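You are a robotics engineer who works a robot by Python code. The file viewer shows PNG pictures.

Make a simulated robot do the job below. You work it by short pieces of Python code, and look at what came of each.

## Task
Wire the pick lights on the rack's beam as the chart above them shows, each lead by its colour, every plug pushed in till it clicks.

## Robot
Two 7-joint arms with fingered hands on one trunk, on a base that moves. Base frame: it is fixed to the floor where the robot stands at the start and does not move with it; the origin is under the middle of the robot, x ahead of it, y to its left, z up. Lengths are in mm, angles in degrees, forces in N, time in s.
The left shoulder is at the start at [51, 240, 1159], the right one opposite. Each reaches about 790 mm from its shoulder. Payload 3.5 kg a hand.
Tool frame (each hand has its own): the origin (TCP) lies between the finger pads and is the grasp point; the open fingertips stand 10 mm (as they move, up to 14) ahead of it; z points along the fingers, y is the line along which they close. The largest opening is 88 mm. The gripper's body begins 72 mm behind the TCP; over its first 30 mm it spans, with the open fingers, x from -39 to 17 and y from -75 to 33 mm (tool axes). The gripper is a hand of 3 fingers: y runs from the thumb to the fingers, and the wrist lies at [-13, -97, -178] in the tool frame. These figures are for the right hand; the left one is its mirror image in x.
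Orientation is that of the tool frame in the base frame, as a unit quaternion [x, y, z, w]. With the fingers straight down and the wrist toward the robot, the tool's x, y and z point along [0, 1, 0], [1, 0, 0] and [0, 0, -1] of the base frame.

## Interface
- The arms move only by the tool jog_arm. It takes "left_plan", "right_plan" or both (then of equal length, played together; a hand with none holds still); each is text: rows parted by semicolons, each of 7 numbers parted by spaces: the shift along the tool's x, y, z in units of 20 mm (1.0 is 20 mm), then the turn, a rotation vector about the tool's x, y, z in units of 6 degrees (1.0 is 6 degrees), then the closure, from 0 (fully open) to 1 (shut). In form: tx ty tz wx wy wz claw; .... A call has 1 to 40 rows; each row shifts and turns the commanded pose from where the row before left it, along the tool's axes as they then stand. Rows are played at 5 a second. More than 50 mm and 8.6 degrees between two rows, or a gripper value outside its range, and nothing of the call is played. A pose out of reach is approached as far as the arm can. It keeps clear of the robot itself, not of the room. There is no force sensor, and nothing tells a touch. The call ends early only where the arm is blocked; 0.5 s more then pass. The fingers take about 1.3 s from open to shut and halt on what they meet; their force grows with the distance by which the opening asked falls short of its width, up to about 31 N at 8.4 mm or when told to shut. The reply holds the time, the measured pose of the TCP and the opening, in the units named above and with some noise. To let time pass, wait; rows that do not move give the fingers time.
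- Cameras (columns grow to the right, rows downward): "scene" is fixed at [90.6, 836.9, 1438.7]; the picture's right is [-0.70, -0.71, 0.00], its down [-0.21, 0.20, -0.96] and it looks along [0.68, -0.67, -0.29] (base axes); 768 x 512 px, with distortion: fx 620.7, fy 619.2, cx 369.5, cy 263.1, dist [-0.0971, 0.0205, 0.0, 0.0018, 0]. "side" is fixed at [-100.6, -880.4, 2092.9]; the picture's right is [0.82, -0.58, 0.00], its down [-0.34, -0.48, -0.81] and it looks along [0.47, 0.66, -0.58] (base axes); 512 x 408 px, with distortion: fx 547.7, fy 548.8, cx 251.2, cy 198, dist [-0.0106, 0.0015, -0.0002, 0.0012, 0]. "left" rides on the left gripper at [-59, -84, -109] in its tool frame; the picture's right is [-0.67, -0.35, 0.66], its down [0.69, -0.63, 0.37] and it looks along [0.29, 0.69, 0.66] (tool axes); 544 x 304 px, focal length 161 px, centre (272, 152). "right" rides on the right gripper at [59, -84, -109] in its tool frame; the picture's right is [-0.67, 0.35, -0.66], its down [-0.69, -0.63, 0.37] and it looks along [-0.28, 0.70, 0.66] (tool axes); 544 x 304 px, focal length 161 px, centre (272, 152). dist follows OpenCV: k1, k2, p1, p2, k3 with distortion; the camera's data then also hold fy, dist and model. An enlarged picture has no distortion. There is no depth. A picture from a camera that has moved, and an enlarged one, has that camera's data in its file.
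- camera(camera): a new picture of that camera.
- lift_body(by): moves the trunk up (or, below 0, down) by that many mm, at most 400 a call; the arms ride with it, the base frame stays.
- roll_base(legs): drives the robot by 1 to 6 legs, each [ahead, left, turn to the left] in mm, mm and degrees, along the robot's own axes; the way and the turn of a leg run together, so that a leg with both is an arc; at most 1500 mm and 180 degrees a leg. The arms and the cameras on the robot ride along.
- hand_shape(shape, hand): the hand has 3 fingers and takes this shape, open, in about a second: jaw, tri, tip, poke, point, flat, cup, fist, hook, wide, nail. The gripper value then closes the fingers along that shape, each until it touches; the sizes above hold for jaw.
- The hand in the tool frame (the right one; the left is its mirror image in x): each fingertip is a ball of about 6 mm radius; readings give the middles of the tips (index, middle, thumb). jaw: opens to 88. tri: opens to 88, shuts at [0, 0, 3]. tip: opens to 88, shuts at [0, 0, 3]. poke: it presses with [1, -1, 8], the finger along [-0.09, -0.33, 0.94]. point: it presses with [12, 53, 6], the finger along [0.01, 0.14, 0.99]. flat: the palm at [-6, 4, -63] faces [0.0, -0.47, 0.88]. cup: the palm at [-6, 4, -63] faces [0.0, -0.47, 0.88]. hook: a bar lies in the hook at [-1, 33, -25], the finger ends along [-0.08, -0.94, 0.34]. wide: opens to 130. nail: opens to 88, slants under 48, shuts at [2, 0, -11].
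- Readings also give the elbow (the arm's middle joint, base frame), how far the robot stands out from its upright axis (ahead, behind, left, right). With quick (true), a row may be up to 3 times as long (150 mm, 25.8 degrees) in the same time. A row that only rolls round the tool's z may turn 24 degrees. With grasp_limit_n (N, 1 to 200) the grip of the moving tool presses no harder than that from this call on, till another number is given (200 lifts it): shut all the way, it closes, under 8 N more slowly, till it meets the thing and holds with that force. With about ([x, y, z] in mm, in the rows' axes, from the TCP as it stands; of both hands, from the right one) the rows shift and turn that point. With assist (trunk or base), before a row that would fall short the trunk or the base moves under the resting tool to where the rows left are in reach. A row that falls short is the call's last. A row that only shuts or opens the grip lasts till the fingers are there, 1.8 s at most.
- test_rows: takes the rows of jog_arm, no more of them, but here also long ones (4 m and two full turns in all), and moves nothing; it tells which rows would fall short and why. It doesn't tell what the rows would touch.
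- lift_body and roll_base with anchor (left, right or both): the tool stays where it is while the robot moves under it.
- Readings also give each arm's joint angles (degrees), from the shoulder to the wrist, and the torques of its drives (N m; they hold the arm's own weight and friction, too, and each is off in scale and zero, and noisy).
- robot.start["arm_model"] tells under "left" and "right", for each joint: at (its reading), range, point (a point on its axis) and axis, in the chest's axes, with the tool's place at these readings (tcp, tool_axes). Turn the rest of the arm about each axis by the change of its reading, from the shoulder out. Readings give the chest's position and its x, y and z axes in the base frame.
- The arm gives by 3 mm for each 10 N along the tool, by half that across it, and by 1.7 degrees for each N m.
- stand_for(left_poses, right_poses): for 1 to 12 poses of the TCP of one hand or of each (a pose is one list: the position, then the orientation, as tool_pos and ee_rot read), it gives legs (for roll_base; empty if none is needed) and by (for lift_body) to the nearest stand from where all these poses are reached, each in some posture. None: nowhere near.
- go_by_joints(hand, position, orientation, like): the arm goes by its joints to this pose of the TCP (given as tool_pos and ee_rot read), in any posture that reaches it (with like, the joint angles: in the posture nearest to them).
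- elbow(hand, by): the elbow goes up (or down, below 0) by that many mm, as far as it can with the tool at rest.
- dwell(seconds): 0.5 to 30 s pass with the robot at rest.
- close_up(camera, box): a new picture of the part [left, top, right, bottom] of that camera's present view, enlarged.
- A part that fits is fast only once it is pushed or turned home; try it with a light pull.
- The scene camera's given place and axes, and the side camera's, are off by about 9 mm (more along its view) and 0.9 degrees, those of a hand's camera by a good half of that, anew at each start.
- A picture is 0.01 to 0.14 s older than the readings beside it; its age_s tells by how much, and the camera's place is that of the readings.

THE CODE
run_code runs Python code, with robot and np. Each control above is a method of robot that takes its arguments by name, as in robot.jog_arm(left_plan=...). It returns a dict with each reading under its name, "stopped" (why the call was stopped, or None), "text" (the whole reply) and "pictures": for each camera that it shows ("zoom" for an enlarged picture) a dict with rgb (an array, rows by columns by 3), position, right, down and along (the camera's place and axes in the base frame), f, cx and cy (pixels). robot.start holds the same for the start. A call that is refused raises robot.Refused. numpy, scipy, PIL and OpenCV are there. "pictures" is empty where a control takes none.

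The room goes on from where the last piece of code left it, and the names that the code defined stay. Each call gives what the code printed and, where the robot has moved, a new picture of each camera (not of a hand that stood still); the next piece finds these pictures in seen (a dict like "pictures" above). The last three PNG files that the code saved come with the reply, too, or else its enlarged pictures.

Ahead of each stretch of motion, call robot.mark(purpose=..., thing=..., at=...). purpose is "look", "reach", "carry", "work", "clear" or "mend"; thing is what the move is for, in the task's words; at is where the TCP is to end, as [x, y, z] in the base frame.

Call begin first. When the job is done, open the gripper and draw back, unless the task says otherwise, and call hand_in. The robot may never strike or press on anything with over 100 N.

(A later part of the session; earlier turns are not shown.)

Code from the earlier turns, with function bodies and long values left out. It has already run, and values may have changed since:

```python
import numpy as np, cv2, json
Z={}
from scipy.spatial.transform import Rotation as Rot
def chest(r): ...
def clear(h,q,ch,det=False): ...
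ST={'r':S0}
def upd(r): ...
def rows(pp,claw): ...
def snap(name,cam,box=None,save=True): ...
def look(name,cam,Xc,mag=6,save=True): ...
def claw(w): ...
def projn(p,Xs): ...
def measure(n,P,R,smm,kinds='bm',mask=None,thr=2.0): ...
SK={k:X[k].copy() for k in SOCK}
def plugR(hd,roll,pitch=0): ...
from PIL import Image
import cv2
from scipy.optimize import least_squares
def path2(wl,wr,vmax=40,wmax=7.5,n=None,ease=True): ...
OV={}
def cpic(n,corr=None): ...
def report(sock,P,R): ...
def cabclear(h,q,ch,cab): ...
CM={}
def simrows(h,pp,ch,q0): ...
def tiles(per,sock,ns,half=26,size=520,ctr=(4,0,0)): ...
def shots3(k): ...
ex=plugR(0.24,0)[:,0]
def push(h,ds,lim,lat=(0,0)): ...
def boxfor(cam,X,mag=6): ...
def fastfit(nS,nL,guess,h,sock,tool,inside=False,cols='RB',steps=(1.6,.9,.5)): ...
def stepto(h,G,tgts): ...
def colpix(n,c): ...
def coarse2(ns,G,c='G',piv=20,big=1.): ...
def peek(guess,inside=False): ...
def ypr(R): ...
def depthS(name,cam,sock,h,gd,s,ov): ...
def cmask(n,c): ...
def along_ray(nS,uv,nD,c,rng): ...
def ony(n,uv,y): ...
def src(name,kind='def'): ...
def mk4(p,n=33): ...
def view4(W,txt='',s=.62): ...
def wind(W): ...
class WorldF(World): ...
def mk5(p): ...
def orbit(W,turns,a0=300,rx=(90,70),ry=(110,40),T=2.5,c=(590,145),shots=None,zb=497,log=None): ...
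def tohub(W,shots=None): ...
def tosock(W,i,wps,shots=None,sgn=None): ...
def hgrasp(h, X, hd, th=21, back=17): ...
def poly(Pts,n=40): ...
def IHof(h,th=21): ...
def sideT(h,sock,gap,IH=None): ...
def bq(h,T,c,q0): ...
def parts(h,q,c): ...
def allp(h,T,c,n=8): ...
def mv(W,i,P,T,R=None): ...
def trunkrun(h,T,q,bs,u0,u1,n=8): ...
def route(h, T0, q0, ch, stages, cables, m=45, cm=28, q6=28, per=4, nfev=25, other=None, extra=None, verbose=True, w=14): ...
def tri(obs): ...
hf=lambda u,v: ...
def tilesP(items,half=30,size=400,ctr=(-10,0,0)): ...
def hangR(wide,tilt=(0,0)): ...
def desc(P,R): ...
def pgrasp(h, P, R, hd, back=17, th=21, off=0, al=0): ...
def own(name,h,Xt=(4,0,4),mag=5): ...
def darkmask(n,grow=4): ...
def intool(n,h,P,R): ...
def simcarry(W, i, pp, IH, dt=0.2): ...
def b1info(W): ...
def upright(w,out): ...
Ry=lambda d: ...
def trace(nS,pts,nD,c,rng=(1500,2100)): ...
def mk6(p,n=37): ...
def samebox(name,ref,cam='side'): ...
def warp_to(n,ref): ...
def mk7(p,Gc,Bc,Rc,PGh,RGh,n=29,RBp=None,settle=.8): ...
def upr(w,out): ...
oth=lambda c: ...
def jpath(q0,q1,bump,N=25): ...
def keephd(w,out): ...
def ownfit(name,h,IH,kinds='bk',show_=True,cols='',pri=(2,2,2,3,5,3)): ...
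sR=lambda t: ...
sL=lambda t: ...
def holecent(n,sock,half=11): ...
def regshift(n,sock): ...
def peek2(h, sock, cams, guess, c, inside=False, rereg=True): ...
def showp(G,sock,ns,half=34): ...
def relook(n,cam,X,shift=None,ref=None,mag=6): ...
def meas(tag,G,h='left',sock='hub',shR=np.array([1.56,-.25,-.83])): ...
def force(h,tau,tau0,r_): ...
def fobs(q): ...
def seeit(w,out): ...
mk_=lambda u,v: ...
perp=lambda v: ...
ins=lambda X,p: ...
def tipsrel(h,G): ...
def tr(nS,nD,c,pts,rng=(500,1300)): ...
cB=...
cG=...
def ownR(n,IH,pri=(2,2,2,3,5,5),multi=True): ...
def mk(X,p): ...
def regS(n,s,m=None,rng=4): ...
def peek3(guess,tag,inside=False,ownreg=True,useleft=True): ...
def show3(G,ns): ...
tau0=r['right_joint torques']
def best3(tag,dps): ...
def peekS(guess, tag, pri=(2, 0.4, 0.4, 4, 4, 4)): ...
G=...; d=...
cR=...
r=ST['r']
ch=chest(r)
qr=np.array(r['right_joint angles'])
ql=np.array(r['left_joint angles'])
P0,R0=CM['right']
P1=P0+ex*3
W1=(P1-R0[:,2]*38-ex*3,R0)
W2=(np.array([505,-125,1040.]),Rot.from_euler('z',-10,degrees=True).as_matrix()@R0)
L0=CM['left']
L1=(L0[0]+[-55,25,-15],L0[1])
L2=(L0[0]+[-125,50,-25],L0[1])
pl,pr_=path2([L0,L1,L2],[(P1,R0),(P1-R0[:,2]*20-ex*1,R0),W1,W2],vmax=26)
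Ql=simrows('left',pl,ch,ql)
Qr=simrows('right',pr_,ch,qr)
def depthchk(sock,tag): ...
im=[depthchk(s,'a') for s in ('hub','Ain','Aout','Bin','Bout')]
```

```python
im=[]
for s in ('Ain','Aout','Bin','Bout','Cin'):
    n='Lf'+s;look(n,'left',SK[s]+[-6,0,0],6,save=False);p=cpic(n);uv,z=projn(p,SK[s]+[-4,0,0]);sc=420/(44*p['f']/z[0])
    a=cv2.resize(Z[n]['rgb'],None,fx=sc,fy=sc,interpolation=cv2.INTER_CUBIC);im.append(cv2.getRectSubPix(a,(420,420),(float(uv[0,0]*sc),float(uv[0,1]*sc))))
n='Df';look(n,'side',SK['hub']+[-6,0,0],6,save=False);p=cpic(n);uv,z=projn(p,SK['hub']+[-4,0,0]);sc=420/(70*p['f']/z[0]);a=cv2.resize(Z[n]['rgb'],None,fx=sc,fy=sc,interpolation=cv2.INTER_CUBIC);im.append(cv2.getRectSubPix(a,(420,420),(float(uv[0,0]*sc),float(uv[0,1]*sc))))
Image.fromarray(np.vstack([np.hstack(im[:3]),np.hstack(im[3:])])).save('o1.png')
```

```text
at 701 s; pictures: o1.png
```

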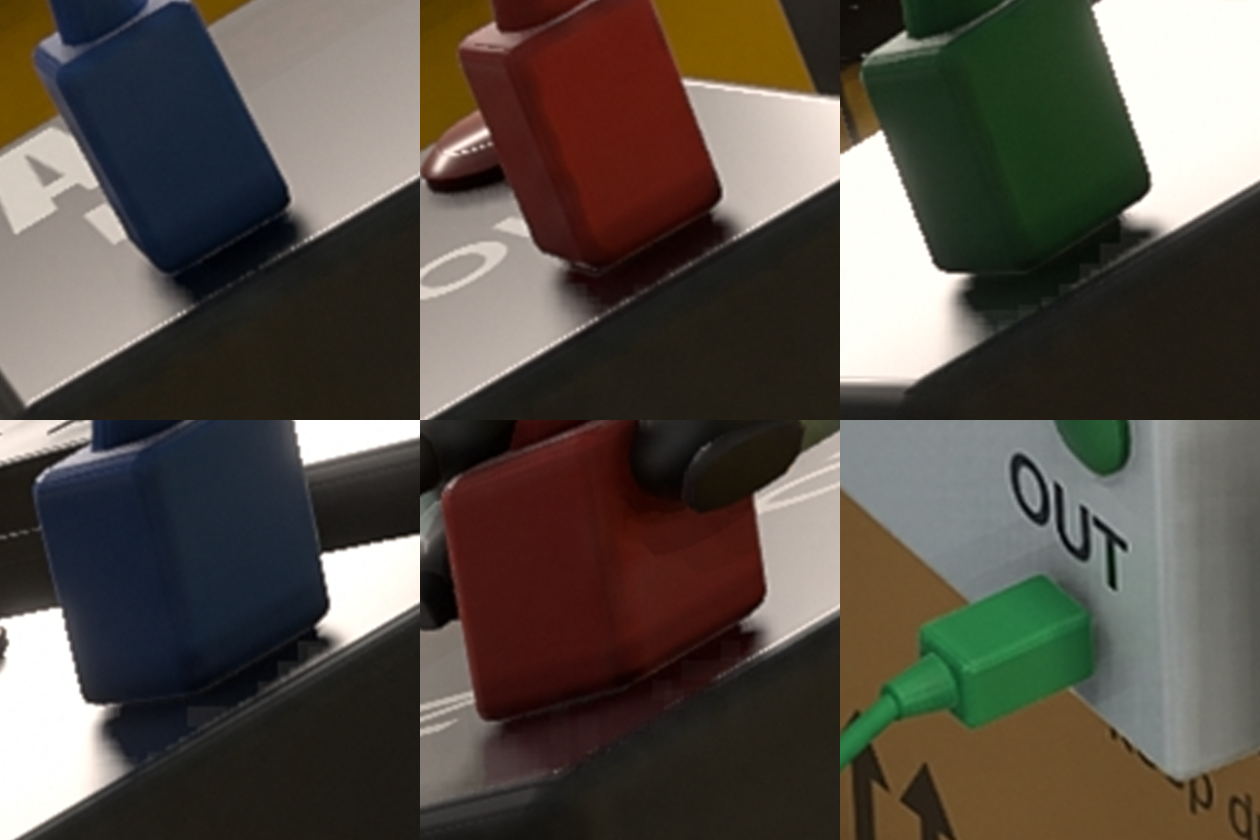

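```python
robot.mark(purpose='clear',thing='let go of the red plug in C IN and draw both hands back',at=W2[0].tolist())
n=len(pr_)-1
clR=[claw(33)]*3+list(np.linspace(claw(40),0,n-3));clL=list(np.linspace(claw(36),0,n))
pa=[(P0,R0),(P1,R0),(P1,R0)]
print(robot.test_rows(right_plan=rows(pa,[1,claw(33)])+'; '+rows(pr_,clR),left_plan=rows([L0]*3,claw(34))+'; '+rows(pl,clL))['text'][:40])
r=robot.jog_arm(right_plan=rows(pa,[1,claw(33)]));upd(r);print(r['time'],r['stopped'],r['right_opening'],r['right_fingertips'])
if r['right_opening']>26:
    r=robot.jog_arm(right_plan=rows(pr_,clR),left_plan=rows(pl,clL));upd(r);CM['right']=W2;CM['left']=L2;print(r['time'],r['stopped'],r['right_tool_pos'],r['left_tool_pos'],r['right_opening'],r['left_opening'])
    im=[depthchk(s,'b') for s in ('hub','Ain','Aout','Bin','Bout','Cin')]
    Image.fromarray(np.vstack([np.hstack(im[:3]),np.hstack(im[3:])])).save('o1.png')
```

```text
every row is in reach
left fingertips at
702.4 None 33.8 [[5.1, 22.2, 3.1], [-9.1, 23.0, 2.6], [-0.3, -22.9, 2.7]]
704.7 None [504.2, -126.1, 1040.3] [493.3, 394.6, 924.3] 87.7 82.7
hub 66 nose-socket [12.91, 0.26, -0.09] yaw -0.2  nose-up 0.2  roll 92.3
Ain 64 nose-socket [12.2, -0.25, 0.03] yaw -2.1  nose-up -0.6  roll 90.7
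Aout 66 nose-socket [12.76, 0.38, 0.1] yaw 0.8  nose-up 1.2  roll 88.1
Bin 63 nose-socket [13.05, -0.5, -0.21] yaw -3.7  nose-up -0.5  roll 90.2
Bout 62 nose-socket [13.74, 0.15, 0.04] yaw -0.2  nose-up 1.4  roll 89.2
Cin 68 nose-socket [12.98, 0.06, 0.14] yaw -0.5  nose-up 1.0  roll 88.0
at 705 s; pictures: scene, right, left, side, o1.png
```

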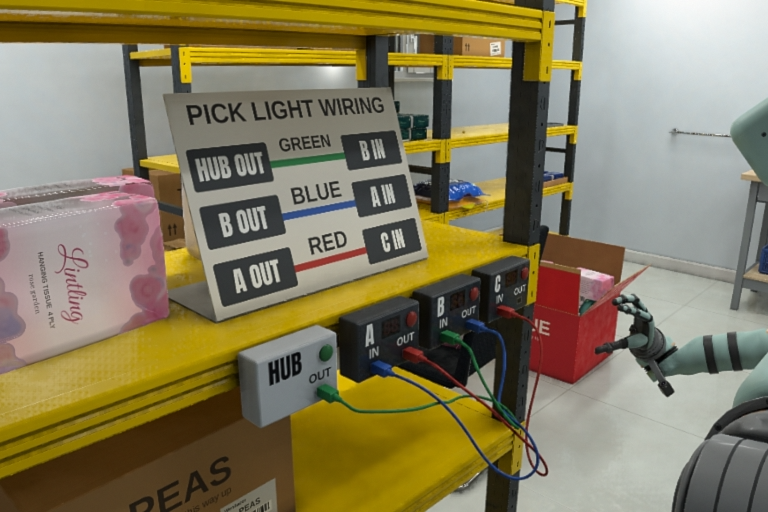

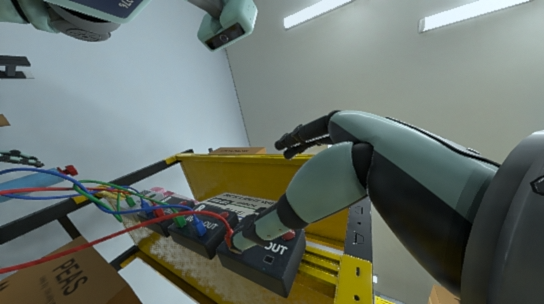

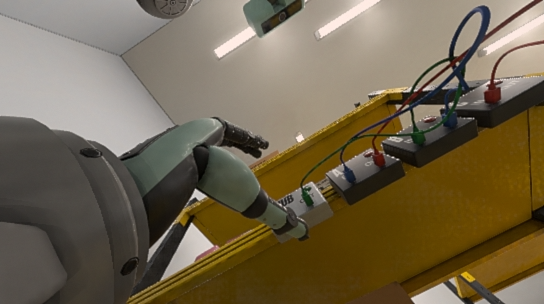

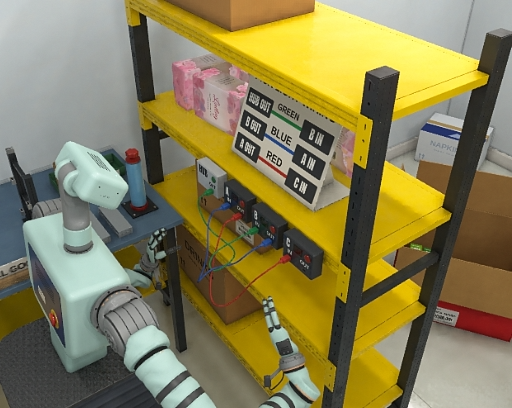

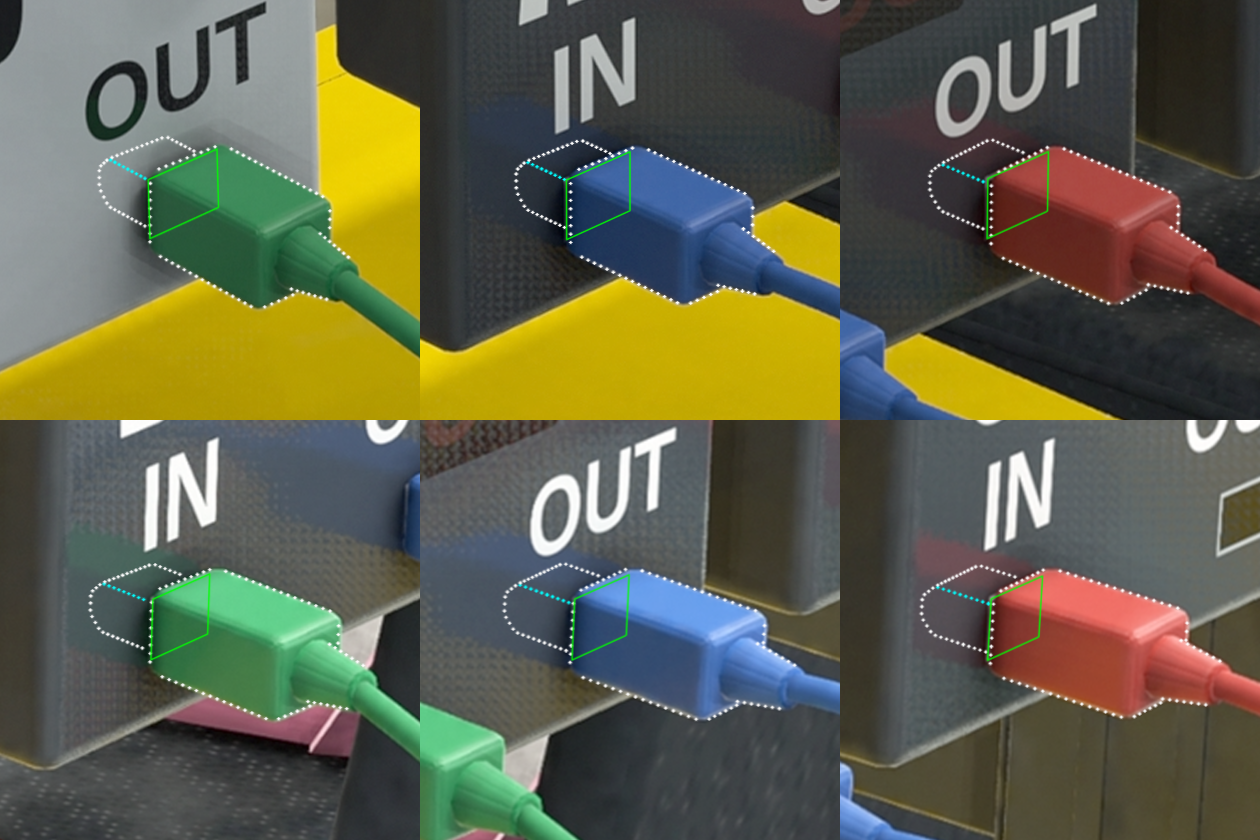

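```python
a=robot.start['pictures']['side']['rgb'];b=seen['side']['rgb'];c=robot.start['pictures']['scene']['rgb'];e=seen['scene']['rgb']
Image.fromarray(cv2.resize(np.hstack([a,b]),None,fx=1.5,fy=1.5,interpolation=cv2.INTER_CUBIC)).save('o1.png');Image.fromarray(np.hstack([c,e])).save('o2.png')
```

```text
at 705 s; pictures: o1.png, o2.png
```

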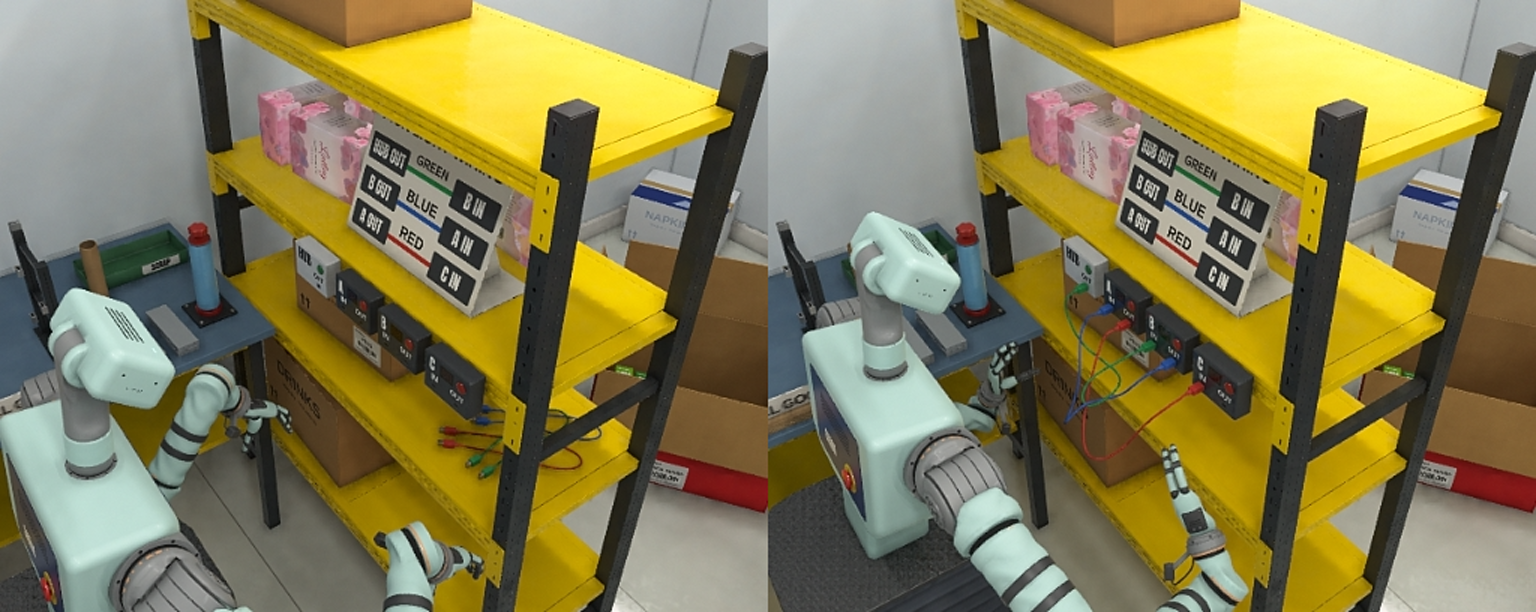

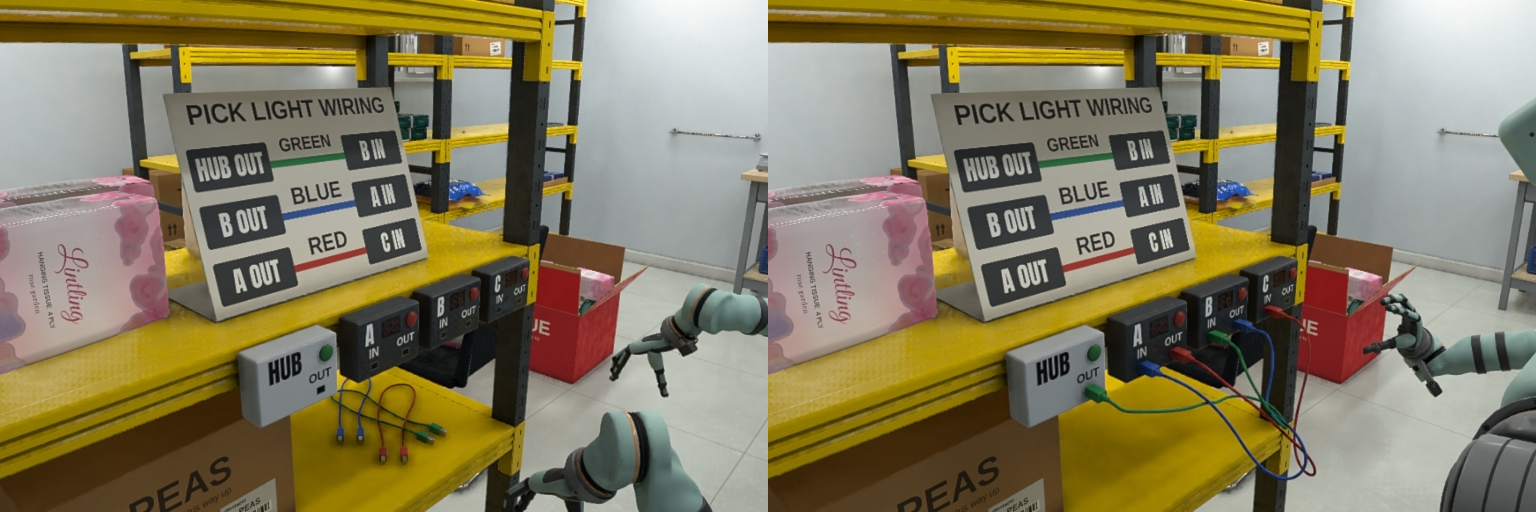

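Request:
hand_in()

```text
Handed in.
```

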